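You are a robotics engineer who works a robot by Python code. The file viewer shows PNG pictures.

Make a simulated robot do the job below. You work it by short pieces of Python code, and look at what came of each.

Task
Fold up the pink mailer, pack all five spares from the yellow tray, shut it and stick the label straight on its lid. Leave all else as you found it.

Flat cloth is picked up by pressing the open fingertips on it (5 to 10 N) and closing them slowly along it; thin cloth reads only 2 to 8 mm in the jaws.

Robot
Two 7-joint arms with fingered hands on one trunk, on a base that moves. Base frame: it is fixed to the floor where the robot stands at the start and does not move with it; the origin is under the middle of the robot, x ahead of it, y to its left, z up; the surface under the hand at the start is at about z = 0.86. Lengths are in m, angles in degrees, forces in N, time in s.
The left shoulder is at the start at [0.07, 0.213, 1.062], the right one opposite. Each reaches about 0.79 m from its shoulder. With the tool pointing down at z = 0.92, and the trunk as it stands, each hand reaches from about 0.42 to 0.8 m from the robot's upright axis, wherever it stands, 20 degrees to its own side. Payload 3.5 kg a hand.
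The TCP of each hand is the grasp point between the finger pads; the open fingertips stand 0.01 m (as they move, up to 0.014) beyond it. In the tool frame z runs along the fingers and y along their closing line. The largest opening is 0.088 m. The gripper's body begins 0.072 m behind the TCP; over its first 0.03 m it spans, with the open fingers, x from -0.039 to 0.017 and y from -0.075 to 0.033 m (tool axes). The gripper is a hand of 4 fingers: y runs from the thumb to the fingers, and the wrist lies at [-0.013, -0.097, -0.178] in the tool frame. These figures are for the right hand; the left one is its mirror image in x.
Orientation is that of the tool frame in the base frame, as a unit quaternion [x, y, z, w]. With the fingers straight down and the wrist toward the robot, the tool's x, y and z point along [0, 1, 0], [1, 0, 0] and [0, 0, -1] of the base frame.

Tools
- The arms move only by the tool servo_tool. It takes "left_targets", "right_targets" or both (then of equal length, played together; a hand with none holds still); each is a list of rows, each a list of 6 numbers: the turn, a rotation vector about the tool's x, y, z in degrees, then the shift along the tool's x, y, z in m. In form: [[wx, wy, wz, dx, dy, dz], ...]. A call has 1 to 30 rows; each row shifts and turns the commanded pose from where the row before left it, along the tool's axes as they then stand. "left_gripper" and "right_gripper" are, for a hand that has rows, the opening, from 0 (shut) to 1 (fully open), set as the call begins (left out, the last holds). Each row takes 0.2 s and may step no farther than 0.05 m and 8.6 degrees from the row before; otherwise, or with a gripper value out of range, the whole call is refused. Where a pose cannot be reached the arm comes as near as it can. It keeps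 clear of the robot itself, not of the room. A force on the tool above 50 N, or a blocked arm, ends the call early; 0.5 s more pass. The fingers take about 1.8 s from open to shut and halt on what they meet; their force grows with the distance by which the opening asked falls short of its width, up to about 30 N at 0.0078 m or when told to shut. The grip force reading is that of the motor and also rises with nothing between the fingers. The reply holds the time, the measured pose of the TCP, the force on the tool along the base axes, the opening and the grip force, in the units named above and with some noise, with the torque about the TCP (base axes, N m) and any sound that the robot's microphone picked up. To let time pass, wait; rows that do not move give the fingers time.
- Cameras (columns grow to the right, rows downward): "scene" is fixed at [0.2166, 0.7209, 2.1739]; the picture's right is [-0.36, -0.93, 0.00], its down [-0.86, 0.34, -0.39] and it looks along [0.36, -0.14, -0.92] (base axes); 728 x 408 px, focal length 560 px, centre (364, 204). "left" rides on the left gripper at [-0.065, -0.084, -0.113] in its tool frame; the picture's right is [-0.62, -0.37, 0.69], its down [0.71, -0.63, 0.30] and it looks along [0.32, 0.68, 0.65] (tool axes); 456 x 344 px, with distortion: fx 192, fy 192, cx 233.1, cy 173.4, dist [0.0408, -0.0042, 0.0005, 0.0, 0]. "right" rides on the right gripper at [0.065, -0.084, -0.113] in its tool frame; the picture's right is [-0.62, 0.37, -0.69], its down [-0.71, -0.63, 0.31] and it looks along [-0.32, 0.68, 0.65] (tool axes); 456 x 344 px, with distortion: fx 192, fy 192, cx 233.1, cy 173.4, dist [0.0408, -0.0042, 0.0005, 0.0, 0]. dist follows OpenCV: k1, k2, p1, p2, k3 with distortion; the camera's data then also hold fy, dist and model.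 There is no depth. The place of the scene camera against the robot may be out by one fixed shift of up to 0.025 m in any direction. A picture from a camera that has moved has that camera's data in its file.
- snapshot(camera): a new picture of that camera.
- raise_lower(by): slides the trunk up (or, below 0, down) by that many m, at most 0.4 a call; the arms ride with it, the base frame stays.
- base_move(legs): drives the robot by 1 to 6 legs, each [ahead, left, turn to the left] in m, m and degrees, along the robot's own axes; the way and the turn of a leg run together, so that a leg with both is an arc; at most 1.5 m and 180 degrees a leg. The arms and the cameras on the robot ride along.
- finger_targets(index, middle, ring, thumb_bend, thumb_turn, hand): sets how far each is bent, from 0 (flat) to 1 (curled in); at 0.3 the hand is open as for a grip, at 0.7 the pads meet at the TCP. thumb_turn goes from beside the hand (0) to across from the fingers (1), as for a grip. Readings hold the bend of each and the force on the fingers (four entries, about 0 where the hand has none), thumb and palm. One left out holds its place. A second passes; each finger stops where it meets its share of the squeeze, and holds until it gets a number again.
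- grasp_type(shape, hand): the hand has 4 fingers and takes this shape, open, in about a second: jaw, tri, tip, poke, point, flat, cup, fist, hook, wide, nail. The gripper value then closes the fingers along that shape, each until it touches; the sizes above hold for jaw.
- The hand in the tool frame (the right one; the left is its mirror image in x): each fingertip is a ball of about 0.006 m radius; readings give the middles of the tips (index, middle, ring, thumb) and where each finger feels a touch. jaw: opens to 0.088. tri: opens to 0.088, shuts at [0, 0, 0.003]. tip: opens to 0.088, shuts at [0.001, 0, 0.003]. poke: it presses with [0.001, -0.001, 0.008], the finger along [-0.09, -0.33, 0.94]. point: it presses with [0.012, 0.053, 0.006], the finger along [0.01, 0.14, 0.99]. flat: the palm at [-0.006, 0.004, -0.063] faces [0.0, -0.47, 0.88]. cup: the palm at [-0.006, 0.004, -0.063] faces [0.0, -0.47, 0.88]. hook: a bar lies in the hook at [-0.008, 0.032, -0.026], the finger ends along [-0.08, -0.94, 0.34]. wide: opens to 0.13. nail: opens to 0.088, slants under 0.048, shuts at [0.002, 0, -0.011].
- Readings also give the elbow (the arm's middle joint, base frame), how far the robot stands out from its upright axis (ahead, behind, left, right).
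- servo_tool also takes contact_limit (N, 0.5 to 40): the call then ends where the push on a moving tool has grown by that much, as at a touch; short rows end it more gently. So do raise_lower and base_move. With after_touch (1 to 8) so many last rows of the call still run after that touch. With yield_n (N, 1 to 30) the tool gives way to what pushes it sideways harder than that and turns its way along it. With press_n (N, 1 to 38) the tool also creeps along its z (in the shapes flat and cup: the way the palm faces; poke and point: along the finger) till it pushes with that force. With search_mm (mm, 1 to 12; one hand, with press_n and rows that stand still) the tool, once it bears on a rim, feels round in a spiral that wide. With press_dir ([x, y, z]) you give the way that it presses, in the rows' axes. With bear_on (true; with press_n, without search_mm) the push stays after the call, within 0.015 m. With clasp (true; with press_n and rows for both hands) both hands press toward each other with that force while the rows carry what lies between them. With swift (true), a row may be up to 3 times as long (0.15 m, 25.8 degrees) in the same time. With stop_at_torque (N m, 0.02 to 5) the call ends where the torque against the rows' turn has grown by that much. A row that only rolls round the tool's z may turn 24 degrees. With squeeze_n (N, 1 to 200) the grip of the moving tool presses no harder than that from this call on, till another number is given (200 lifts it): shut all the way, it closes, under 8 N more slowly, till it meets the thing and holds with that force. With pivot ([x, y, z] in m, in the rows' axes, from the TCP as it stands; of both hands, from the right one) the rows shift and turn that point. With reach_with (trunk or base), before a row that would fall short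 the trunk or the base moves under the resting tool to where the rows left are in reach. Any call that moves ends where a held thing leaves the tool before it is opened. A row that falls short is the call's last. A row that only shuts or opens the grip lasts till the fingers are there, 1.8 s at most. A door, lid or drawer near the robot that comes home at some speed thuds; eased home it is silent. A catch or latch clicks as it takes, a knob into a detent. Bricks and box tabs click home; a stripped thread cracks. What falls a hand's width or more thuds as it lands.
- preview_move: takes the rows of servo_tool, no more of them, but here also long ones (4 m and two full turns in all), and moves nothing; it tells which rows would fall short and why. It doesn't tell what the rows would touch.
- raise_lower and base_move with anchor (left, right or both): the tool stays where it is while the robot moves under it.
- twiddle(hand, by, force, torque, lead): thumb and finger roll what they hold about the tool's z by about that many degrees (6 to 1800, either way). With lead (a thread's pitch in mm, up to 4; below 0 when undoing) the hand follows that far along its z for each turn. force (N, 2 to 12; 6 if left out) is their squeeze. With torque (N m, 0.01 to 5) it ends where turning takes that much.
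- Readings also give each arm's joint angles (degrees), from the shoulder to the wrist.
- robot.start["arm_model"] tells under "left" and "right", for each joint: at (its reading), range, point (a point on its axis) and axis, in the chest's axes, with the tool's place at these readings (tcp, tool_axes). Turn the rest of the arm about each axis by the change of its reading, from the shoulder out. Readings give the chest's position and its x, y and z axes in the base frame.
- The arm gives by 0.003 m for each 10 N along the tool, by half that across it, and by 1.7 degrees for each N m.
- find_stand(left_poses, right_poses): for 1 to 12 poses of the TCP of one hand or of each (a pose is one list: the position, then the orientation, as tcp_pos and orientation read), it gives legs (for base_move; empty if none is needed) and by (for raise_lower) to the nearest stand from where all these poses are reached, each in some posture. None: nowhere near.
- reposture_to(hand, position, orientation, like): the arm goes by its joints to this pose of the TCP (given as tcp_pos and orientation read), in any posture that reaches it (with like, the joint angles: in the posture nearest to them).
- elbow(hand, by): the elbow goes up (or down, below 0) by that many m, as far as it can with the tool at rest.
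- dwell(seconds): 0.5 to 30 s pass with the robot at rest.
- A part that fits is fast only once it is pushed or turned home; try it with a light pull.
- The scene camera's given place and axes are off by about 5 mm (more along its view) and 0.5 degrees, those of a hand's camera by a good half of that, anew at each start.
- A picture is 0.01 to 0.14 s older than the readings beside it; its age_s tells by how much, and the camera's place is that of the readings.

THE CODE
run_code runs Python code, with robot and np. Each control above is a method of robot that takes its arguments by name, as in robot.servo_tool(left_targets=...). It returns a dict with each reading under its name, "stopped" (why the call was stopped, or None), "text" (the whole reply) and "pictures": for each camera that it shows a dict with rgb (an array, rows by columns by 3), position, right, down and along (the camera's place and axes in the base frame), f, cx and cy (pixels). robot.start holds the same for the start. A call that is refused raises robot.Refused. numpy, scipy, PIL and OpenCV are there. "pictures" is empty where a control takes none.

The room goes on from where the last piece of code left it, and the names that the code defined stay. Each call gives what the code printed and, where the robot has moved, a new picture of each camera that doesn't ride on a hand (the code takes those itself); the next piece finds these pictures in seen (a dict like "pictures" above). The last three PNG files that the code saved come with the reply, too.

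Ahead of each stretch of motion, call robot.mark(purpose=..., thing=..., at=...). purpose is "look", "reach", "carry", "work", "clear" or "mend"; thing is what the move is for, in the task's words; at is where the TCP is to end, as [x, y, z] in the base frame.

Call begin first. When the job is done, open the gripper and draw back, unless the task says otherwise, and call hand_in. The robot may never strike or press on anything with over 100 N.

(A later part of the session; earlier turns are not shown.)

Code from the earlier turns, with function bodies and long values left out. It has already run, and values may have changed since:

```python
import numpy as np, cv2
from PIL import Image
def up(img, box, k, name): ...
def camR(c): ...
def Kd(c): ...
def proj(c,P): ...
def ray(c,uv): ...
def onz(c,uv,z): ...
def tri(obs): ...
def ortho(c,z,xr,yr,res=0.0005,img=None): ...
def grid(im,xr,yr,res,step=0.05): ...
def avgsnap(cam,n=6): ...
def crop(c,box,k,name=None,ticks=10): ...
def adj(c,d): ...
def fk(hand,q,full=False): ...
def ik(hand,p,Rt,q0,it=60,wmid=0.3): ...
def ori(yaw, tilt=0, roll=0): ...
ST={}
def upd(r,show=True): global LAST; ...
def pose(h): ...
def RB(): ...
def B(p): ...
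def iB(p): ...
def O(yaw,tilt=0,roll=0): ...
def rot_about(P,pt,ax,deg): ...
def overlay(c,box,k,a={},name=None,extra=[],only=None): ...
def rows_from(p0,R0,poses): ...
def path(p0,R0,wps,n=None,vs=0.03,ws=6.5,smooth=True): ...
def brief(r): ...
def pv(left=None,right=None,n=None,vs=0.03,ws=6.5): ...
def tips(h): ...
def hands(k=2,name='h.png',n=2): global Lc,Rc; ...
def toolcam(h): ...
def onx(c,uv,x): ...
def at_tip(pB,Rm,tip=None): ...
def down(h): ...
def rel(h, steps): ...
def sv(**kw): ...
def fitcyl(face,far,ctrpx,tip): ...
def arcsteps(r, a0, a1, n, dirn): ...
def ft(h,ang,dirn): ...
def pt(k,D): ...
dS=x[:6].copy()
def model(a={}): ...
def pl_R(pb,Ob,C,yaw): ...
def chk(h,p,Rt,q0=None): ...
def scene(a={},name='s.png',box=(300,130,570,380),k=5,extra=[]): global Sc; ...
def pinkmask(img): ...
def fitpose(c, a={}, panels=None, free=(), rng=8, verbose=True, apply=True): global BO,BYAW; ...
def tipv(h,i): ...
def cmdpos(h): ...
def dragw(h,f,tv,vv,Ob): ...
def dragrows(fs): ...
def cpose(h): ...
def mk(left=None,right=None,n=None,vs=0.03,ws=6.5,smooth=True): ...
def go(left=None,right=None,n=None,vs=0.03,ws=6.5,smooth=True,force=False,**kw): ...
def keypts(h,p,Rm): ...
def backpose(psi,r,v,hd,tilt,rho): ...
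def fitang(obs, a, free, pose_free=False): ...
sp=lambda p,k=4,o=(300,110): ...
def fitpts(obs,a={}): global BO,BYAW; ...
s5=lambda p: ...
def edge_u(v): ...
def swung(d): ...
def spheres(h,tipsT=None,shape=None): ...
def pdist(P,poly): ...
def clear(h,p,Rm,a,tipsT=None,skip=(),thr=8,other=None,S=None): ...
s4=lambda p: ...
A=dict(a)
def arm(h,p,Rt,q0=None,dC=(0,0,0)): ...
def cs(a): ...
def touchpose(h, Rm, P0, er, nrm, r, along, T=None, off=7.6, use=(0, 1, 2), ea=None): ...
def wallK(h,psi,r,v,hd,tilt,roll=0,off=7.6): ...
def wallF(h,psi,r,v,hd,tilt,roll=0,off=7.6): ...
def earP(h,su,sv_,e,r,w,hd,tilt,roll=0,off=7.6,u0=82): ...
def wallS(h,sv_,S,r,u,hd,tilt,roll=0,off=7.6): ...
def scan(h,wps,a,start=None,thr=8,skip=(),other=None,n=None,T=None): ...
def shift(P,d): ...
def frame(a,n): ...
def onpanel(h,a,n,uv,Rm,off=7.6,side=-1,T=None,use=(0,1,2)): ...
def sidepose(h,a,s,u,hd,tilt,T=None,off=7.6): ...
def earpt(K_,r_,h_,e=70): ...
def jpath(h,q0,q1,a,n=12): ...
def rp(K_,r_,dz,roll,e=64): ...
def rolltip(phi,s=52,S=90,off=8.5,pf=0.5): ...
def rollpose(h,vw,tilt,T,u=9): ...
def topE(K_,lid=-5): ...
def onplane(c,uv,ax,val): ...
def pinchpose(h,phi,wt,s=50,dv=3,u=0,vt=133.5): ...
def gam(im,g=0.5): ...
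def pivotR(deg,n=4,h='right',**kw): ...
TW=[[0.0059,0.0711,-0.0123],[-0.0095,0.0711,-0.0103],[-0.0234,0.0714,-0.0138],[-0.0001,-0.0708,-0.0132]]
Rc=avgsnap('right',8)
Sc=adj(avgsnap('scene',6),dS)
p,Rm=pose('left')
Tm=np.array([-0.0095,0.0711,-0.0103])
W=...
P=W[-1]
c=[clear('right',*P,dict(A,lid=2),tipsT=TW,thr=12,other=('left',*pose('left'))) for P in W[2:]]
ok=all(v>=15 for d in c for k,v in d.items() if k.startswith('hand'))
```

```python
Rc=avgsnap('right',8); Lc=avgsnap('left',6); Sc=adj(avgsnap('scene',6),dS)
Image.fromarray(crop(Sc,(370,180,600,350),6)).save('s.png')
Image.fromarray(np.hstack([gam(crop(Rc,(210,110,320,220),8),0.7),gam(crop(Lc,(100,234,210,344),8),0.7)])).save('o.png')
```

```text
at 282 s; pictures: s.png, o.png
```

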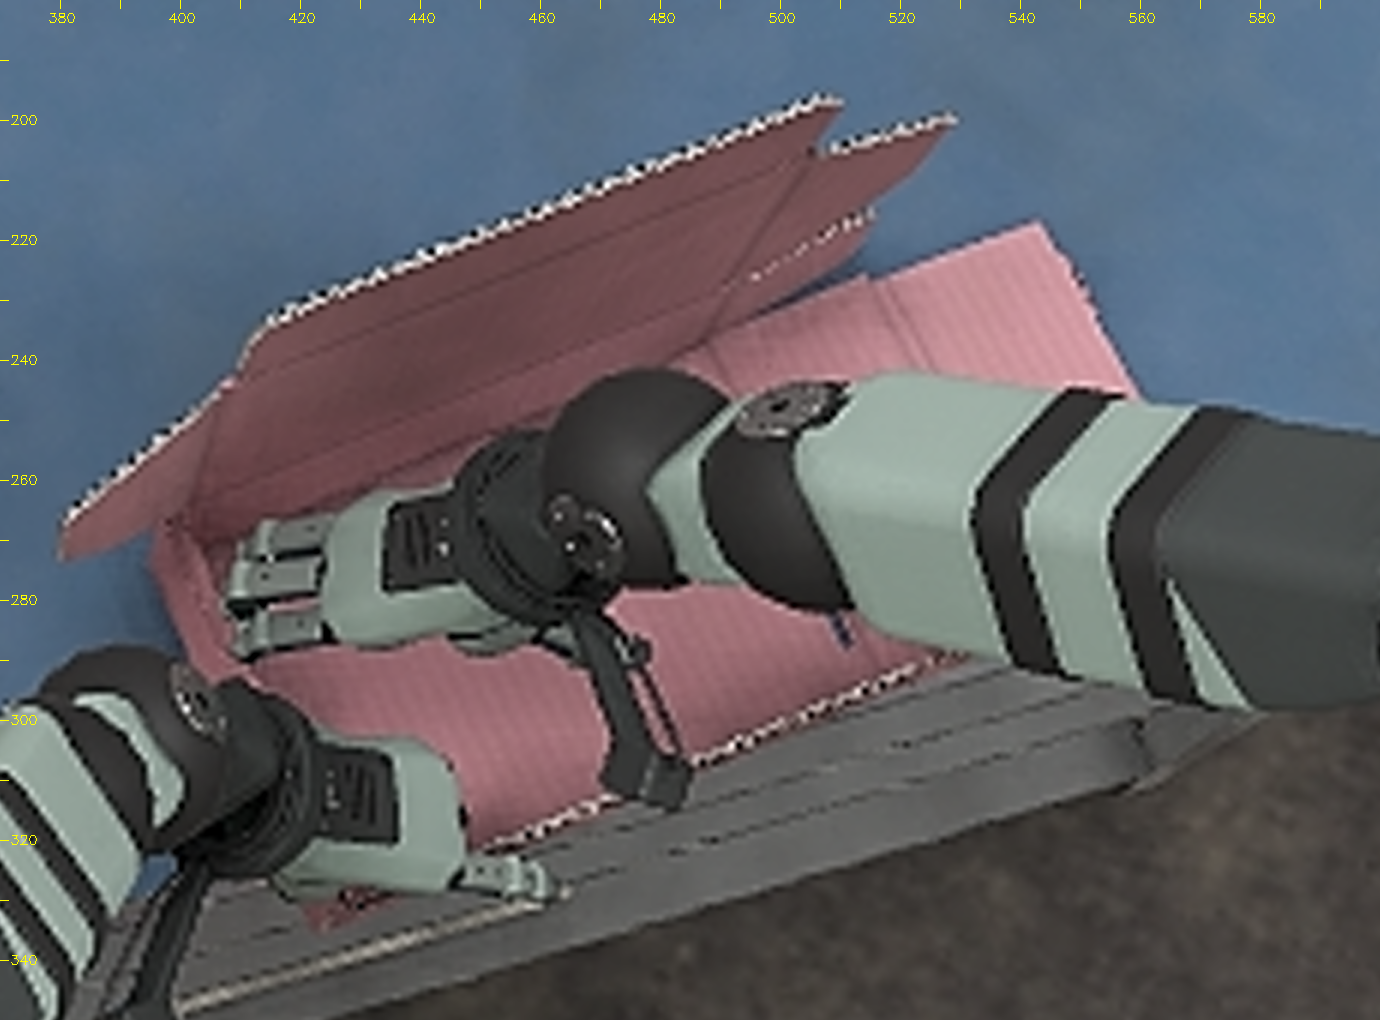

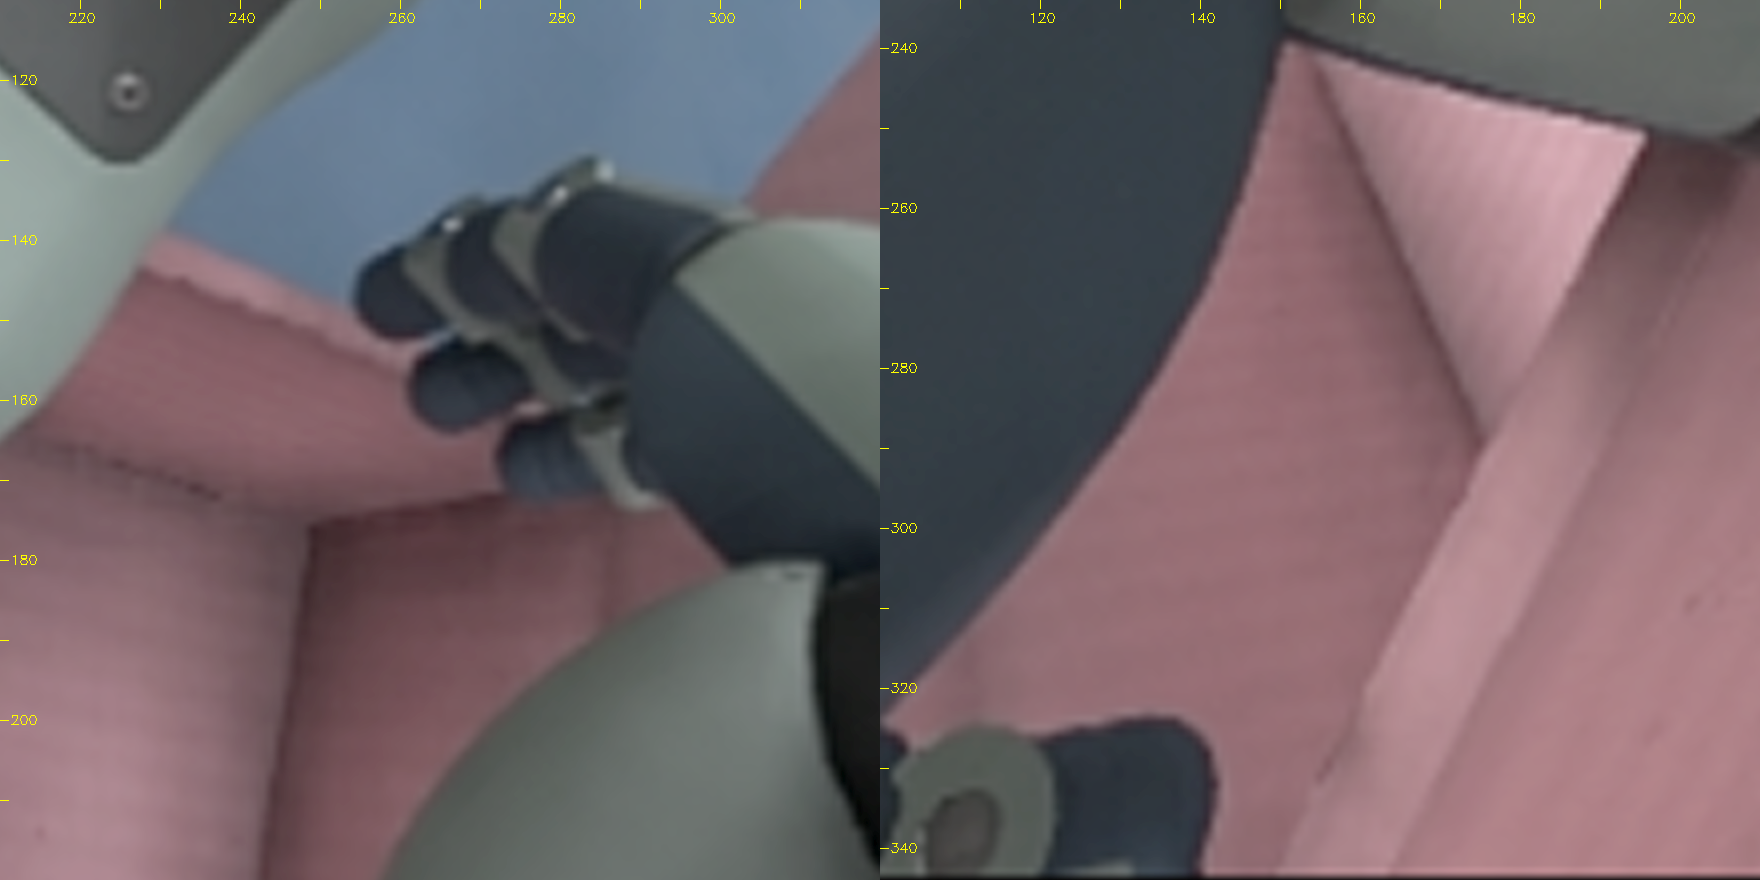

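```python
fitpts([(Sc,(74,-281.8,0),(543,217)),(Sc,(-58.4,-120,0),(511,287.5)),(Sc,(-81.2,127,0),(422,335.5)),(Sc,(81.2,127,0),(395,273.5)),(Sc,(81.2,-202.5,0),(514,225.5))])
A['lid']=1
overlay(Sc,(370,180,600,350),6,A,name='s.png')
print(tips('right').round(1)); p,Rm=pose('left'); print([iB(p+Rm@np.array(t)).round(1) for t in ST['left_touch'] if t])
print('corner',onplane(Rc,(248.5,175.5),2,1).round(1))
for w_ in (76,78,80): print(w_,'R inner',onplane(Rc,(228,143.5),2,w_).round(1),onplane(Rc,(260,157),2,w_).round(1),'outer',onplane(Rc,(230,139),2,w_).round(1),onplane(Rc,(254,148.5),2,w_).round(1),' L inner',onplane(Lc,(176,290),2,w_).round(1),onplane(Lc,(150,343),2,w_).round(1),'outer',onplane(Lc,(164,343),2,w_).round(1))
print(proj(Lc,B(tips('right')[0])),proj(Rc,B(tips('right')[1])))
```

```text
BO [0.4341 0.3787 0.863 ] 0.524074752280467 res [-0.1 -0.   0.1  0.2  0.2  0.1 -0.3 -0.2  0.   0. ]
[[ 16.5 120.7  95. ]
 [ 29.  112.6  94.7]
 [ 42.1 106.5  96.4]
 [-46.8   1.6 138.7]]
[array([-65.3, 116.3,  46.9]), array([-50.6, 118.1,  53.3]), array([-66.7, 126.4,  42.2])]
corner [ 78.5 117.5   1. ]
76 R inner [ -7.7 121.2  76. ] [ 35.6 120.8  76. ] outer [ -6.4 126.7  76. ] [ 25.5 127.5  76. ]  L inner [ -6.2 118.2  76. ] [ 33.4 119.   76. ] outer [ 20.2 130.5  76. ]
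78 R inner [ -8.8 120.3  78. ] [ 34.  119.9  78. ] outer [ -7.5 125.7  78. ] [ 24.  126.5  78. ]  L inner [ -8.5 120.3  78. ] [ 30.2 121.2  78. ] outer [ 17.3 132.3  78. ]
80 R inner [ -9.8 119.5  80. ] [ 32.4 119.   80. ] outer [ -8.6 124.8  80. ] [ 22.6 125.6  80. ]  L inner [-10.7 122.5  80. ] [ 27.1 123.3  80. ] outer [ 14.4 134.2  80. ]
[[132.2268 330.9508]] [[266.2181 159.4519]]
at 282 s; pictures: s.png
```

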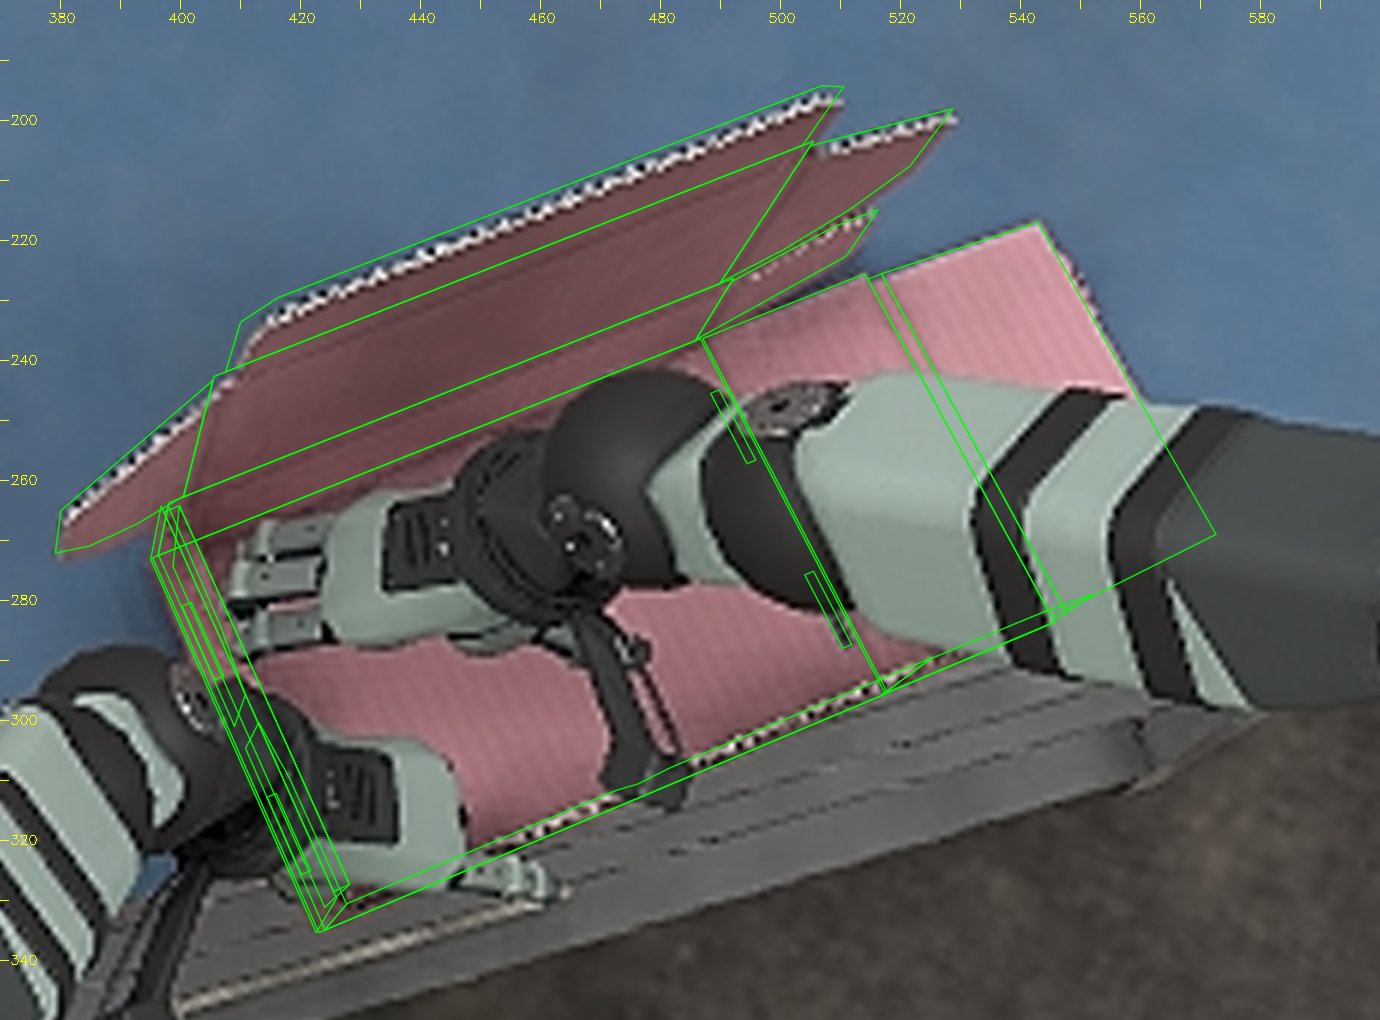

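```python
P=shift(cpose('right'),[0,2.3,-8])
robot.mark(purpose='work',thing='pink mailer left side wall top',at=shift(P,[0,0,-6])[0].tolist())
go(right=[P],n=2)
dn=(pose('right')[1].T@np.array([0,0,-1.])).tolist()
sv(right_targets=[[0]*6]*4,press_n=16,press_dir=dn,bear_on=True)
print(tips('right').round(1),ST['right_touch'],tips('left').round(1))
hands()
Image.fromarray(np.hstack([gam(crop(Rc,(200,110,310,220),8),0.7),gam(crop(Lc,(100,234,210,344),8),0.7)])).save('o.png')
```

```text
t 282.6 stopped: None
  left B [-71.9 112.3  46.1] F(box) [-0.9 -0.9  0.3] w 0.0747 g 9.5 ff [0.0, 5.3, 4.2, 0.1, 8.8, 0.1] q [ 117.   24.   22.  107.   -3.  -26. -110.]
  right B [-14.5  57.8  95.9] F(box) [-0.4 -0.2 -0.5] w 0.1289 g 0.0 ff [0.1, 0.1, 0.1, 0.0, 0.0, 0.0] q [124. -15.  30.  88.   5. -21. -41.]
  > right joints allow a turn about the tool's z of: [20.0, -70.0]
t 283.9 stopped: None
  left B [-72.  112.7  46. ] F(box) [ 2.6  2.1 -1. ] w 0.0746 g 9.0 ff [0.1, 4.9, 3.5, 0.0, 9.2, 0.1] q [ 116.   24.   22.  106.   -3.  -27. -110.]
  right B [-14.   58.5  87.1] F(box) [-3.2 -2.2 11.7] w 0.1294 g 0.0 ff [6.4, 7.2, 0.0, 0.0, 0.0, 0.0] q [123. -14.  29.  88.   4. -18. -42.]
  > right joints allow a turn about the tool's z of: [20.0, -70.0]
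[[ 17.5 125.   81.2]
 [ 30.1 112.6  77. ]
 [ 43.  108.9  80.5]
 [-46.6   3.1 119.1]] [[0.005, 0.0716, -0.0099], [-0.0063, 0.0747, -0.0099], None, None] [[-101.5   50.1   53.4]
 [ -63.4  112.3   49.5]
 [ -50.   113.9   58. ]
 [ -66.7  131.7   42.1]]
at 284 s; pictures: scene, h.png, o.png
```

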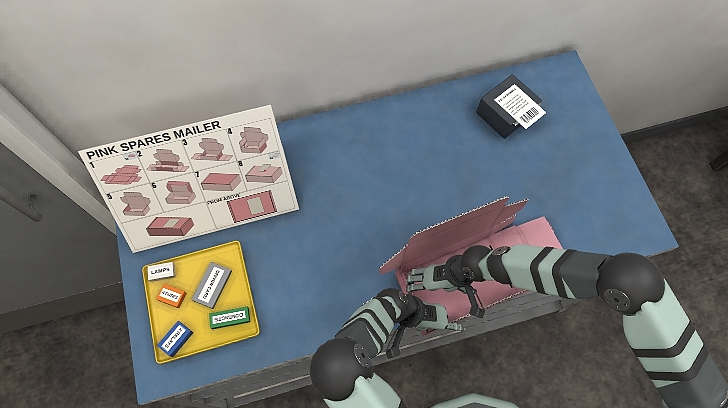

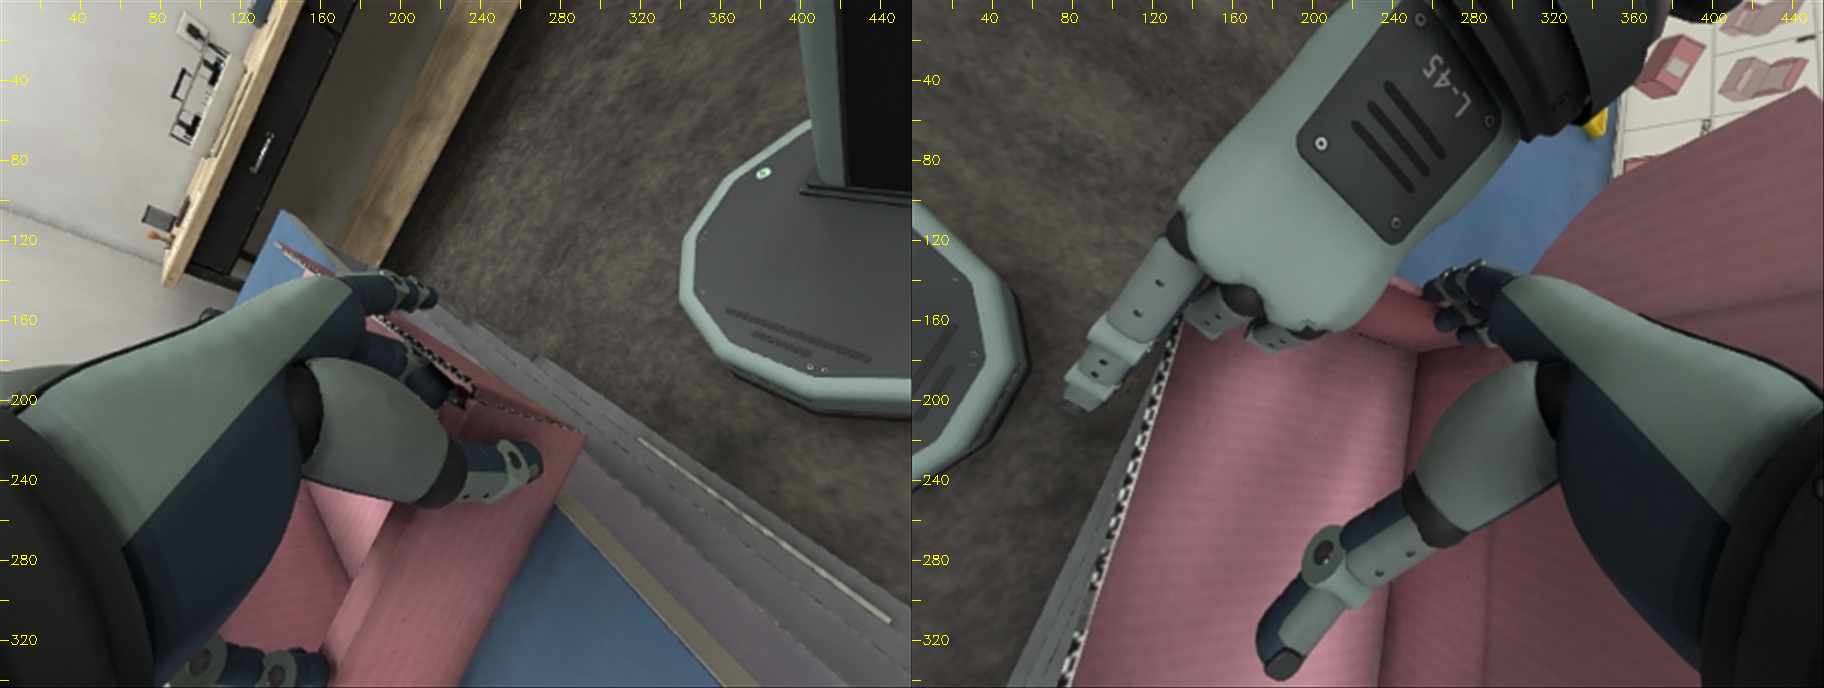

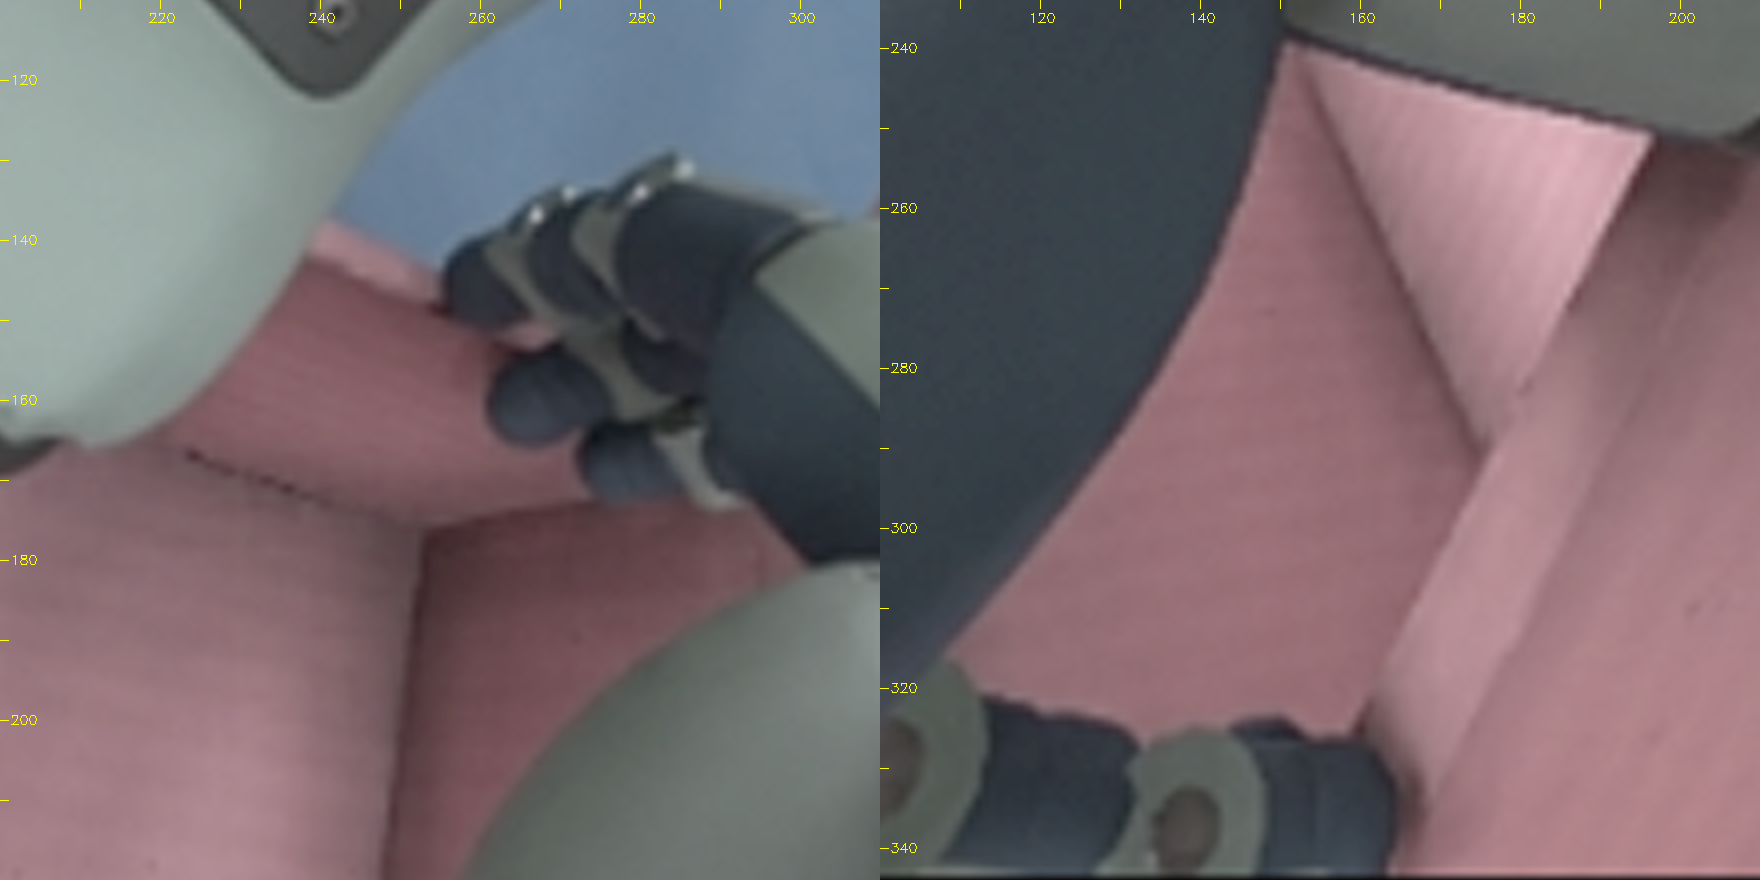

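```python
print(list(ST.keys()))
Rc=avgsnap('right',12); Lc=avgsnap('left',8)
im=crop(Rc,(200,145,270,195),20,ticks=5)
Image.fromarray(cv2.normalize(im,None,0,255,cv2.NORM_MINMAX)).save('z.png')
Image.fromarray(gam(crop(Lc,(200,175,300,235),14,ticks=5),0.55)).save('o.png')
print(iB(Rc['position']).round(1))
for uv in [(223,166.5),(238,172),(252.5,176)]: print(onplane(Rc,uv,2,0).round(1),onplane(Rc,uv,1,118.4).round(1))
```

```text
['stopped', 'time', 'left_tcp_pos', 'left_orientation', 'left_ft_force', 'left_wrist_torque', 'left_width', 'left_grip_force', 'left_shape', 'left_bend', 'left_finger forces', 'left_fingertips', 'left_joint angles', 'left_elbow', 'right_tcp_pos', 'right_orientation', 'right_ft_force', 'right_wrist_torque', 'right_width', 'right_grip_force', 'right_shape', 'right_bend', 'right_finger forces', 'right_fingertips', 'right_joint angles', 'right_elbow', 'trunk travel left (down, up)', 'robot x, y, heading', 'stands out', 'chest position', 'chest axes', 'arm_model', "left joints allow a turn about the tool's z of", "right joints allow a turn about the tool's z of", 'left_mean force', 'left_still pressing with', 'left_touch', 'right_mean force', 'right_touch', 'right hand out of reach, approached as far as the arm can', 'right_still pressing with', 'stopped in row 7 (left hand)', 'left hand out of reach, approached as far as the arm can', 'stopped in row 4 (left hand)', 'stopped in row 5 (left hand)']
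[-94.2  48.3 219.4]
[ 27.8 118.4   0. ] [ 27.7 118.4   0. ]
[ 53.3 117.8   0. ] [ 54.5 118.4  -1.8]
[ 80.3 119.2   0. ] [ 78.4 118.4   2.4]
at 284 s; pictures: z.png, o.png
```

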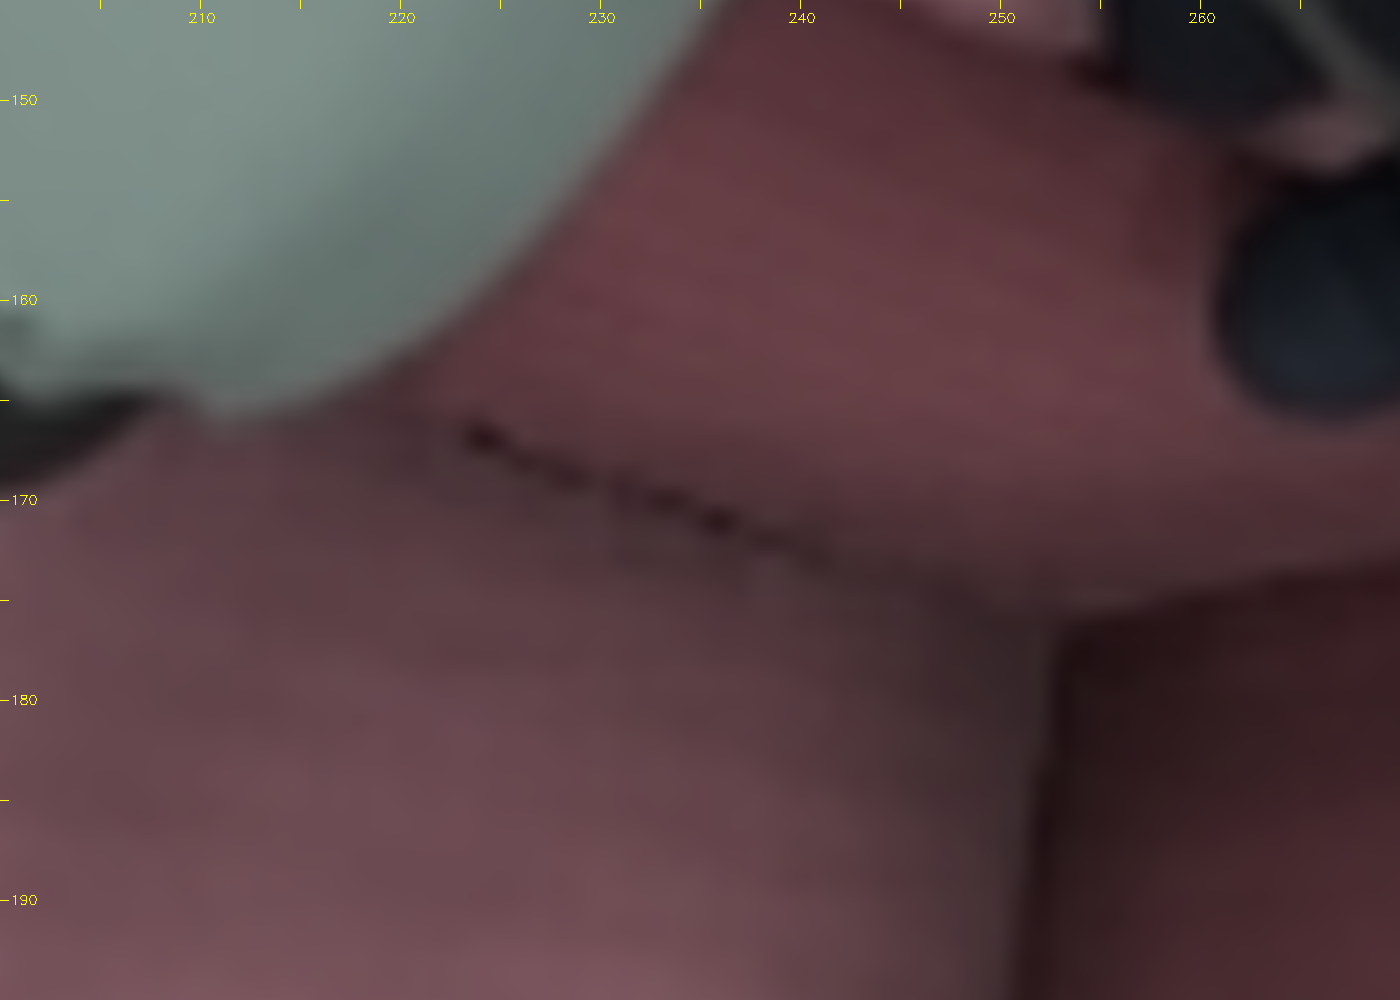

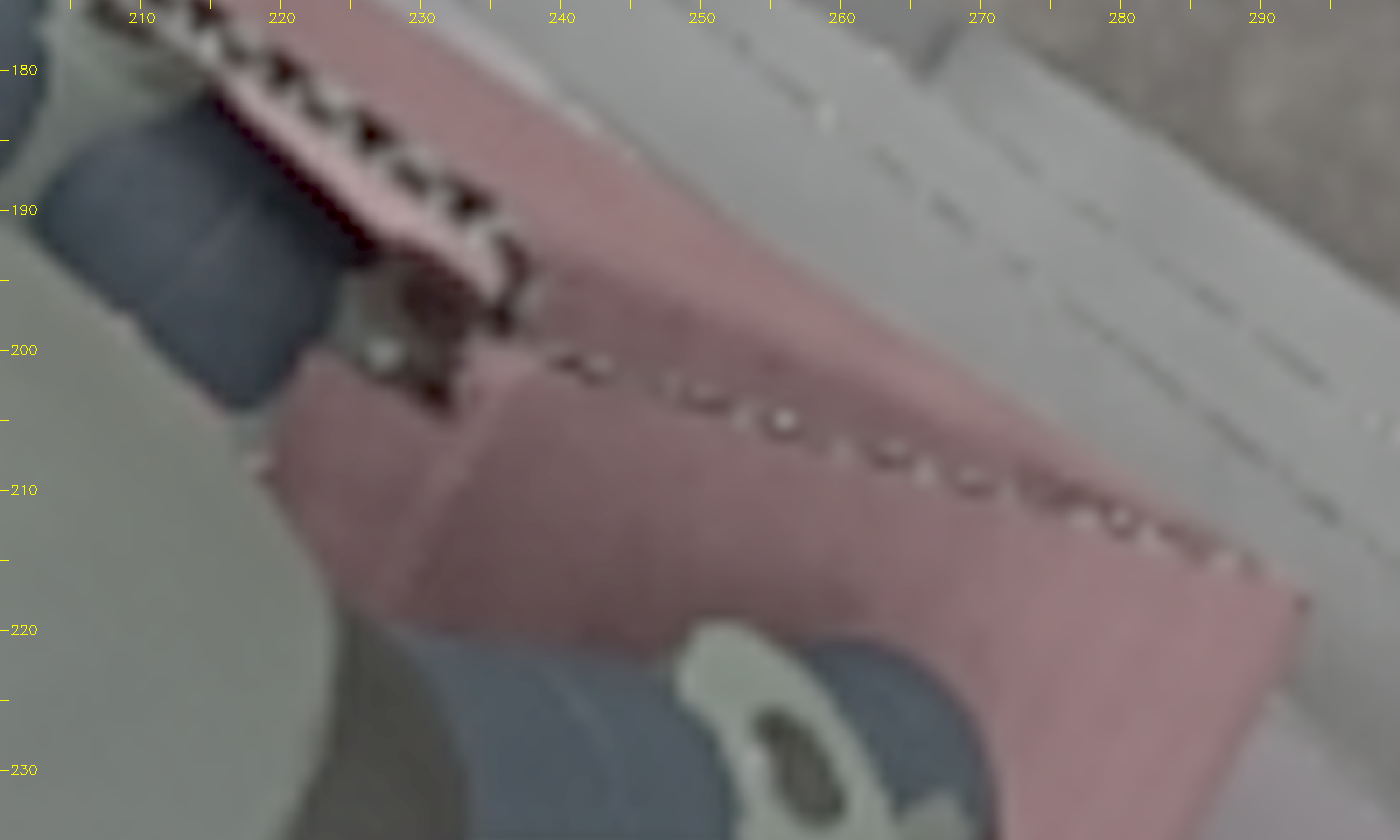

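```python
C=cpose('right'); print(iB(C[0]).round(1),iB(pose('right')[0]).round(1))
CL=cpose('left')
WR=[shift(C,[0,-1,7]),shift(C,[0,-4.5,8]),shift(C,[0,-4.5,2]),shift(C,[0,-4.5,-2]),shift(C,[0,-4.5,-4.5]),shift(C,[0,-4.5,-4.5])]
WL=[CL,CL,CL,shift(CL,[0,0,-2.5]),shift(CL,[0,0,-5]),shift(CL,[0,0,-5])]
robot.mark(purpose='work',thing='pink mailer left side wall top',at=WR[-1][0].tolist())
sv(right_targets=rows_from(*C,WR),left_targets=rows_from(*CL,WL))
print(tips('right').round(1),ST['right_touch'],tips('left').round(1),ST['left_touch'])
hands()
Image.fromarray(np.hstack([gam(crop(Rc,(200,110,310,220),8),0.7),gam(crop(Lc,(100,234,210,344),8),0.7)])).save('o.png')
```

```text
[-15.1  58.   81.4] [-14.   58.5  87.1]
t 285.6 stopped: None
  left B [-72.5 111.9  44.9] F(box) [1.5 4.1 7.5] w 0.0754 g 9.2 ff [0.0, 3.5, 4.3, 0.0, 10.8, 0.0] q [ 116.   24.   22.  106.   -3.  -26. -111.]
  right B [-13.1  56.7  85.1] F(box) [-2.9 -3.5 18.5] w 0.1297 g 0.1 ff [16.1, 3.2, 0.0, 0.1, 0.0, 0.0] q [121. -12.  32.  89.   7. -17. -45.]
  > left joints allow a turn about the tool's z of: [60.0, -80.0]
  > right joints allow a turn about the tool's z of: [30.0, -80.0]
[[ 19.  122.4  80.6]
 [ 32.2 114.6  77.9]
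 [ 43.8 107.5  80.2]
 [-46.8  -0.4 116.1]] [[0.0039, 0.0743, -0.0114], [-0.0061, 0.0774, -0.0097], None, None] [[-102.1   49.3   52.1]
 [ -63.6  112.8   49.4]
 [ -49.4  112.3   58.2]
 [ -67.4  130.5   41.5]] [None, [0.0048, -0.0078, -0.0012], [0.0168, -0.0132, -0.0079], [-0.0001, -0.0152, 0.0043]]
at 286 s; pictures: scene, h.png, o.png
```

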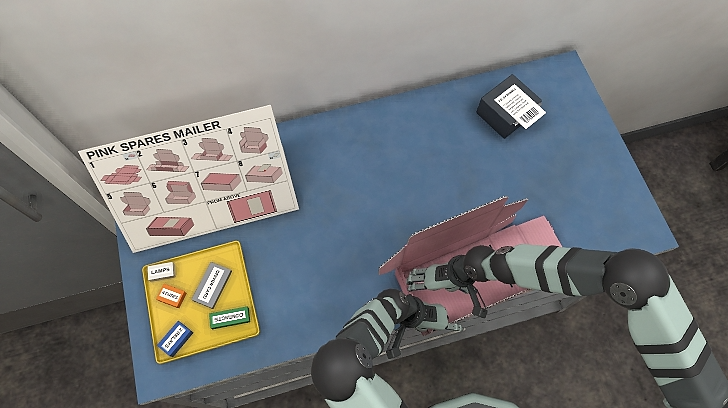

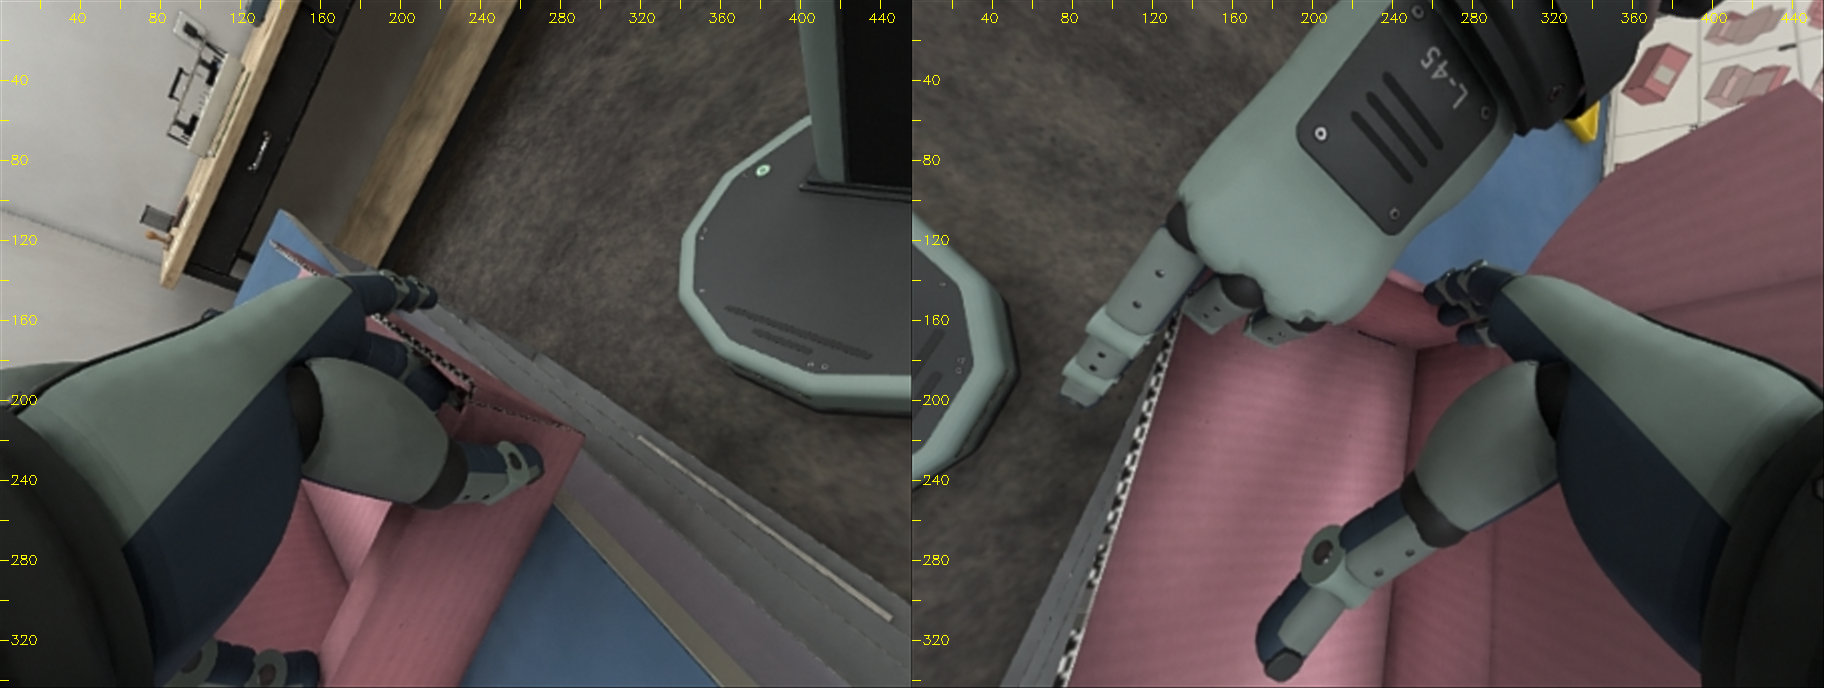

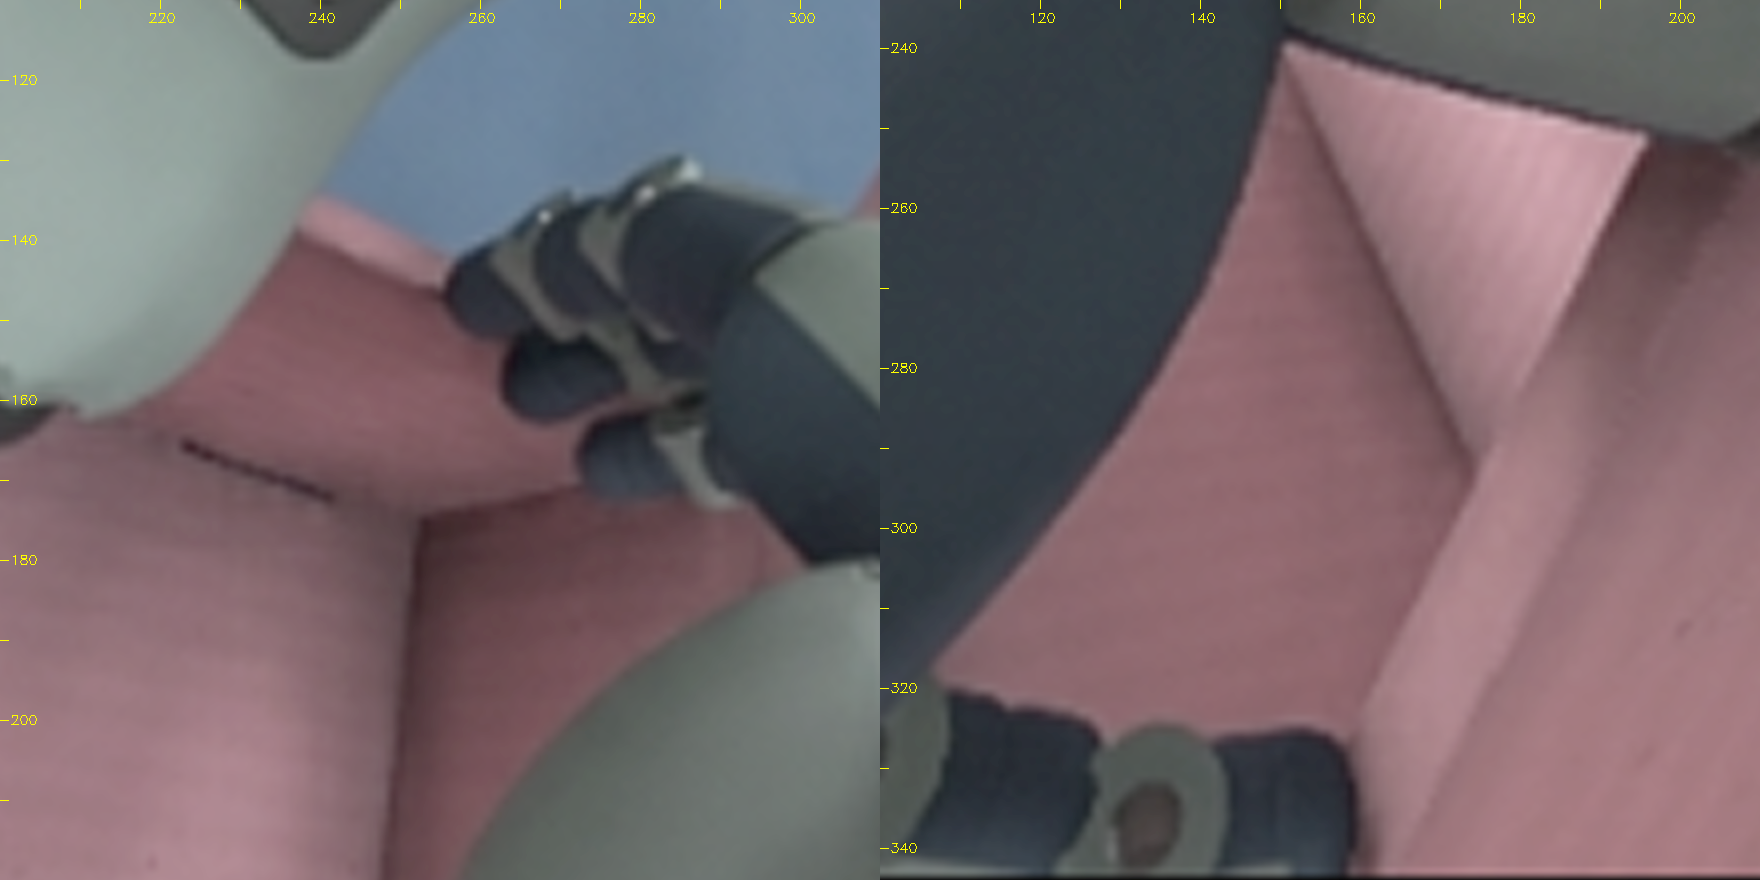

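```python
Rc_prev=Rc
robot.mark(purpose='clear',thing='pink mailer left inner wall',at=pose('left')[0].tolist())
r=upd(robot.finger_targets(middle=0.62,ring=0.62,hand='left'),False); brief(r)
print(tips('left').round(1))
hands()
Image.fromarray(np.hstack([gam(crop(Rc_prev,(170,110,280,220),8),0.7),gam(crop(Rc,(170,110,280,220),8),0.7)])).save('o.png')
```

```text
t 287.0 stopped: None
  left B [-69.3 113.2  42.4] F(box) [ 6.3  2.2 -0.1] w 0.0764 g 3.7 ff [0.1, 6.6, 0.0, 0.0, 1.0, 0.0] q [ 116.   24.   22.  106.   -3.  -26. -110.]
  right B [-13.5  57.3  86.6] F(box) [-2.2 -1.5 19.5] w 0.1289 g 0.1 ff [18.2, 2.1, 0.0, 0.0, 0.0, 0.1] q [122. -12.  32.  89.   6. -16. -45.]
[[-98.3  50.4  50.2]
 [-71.6  92.7  39.3]
 [-51.9  91.8  40.7]
 [-62.9 133.3  38.9]]
at 287 s; pictures: scene, h.png, o.png
```

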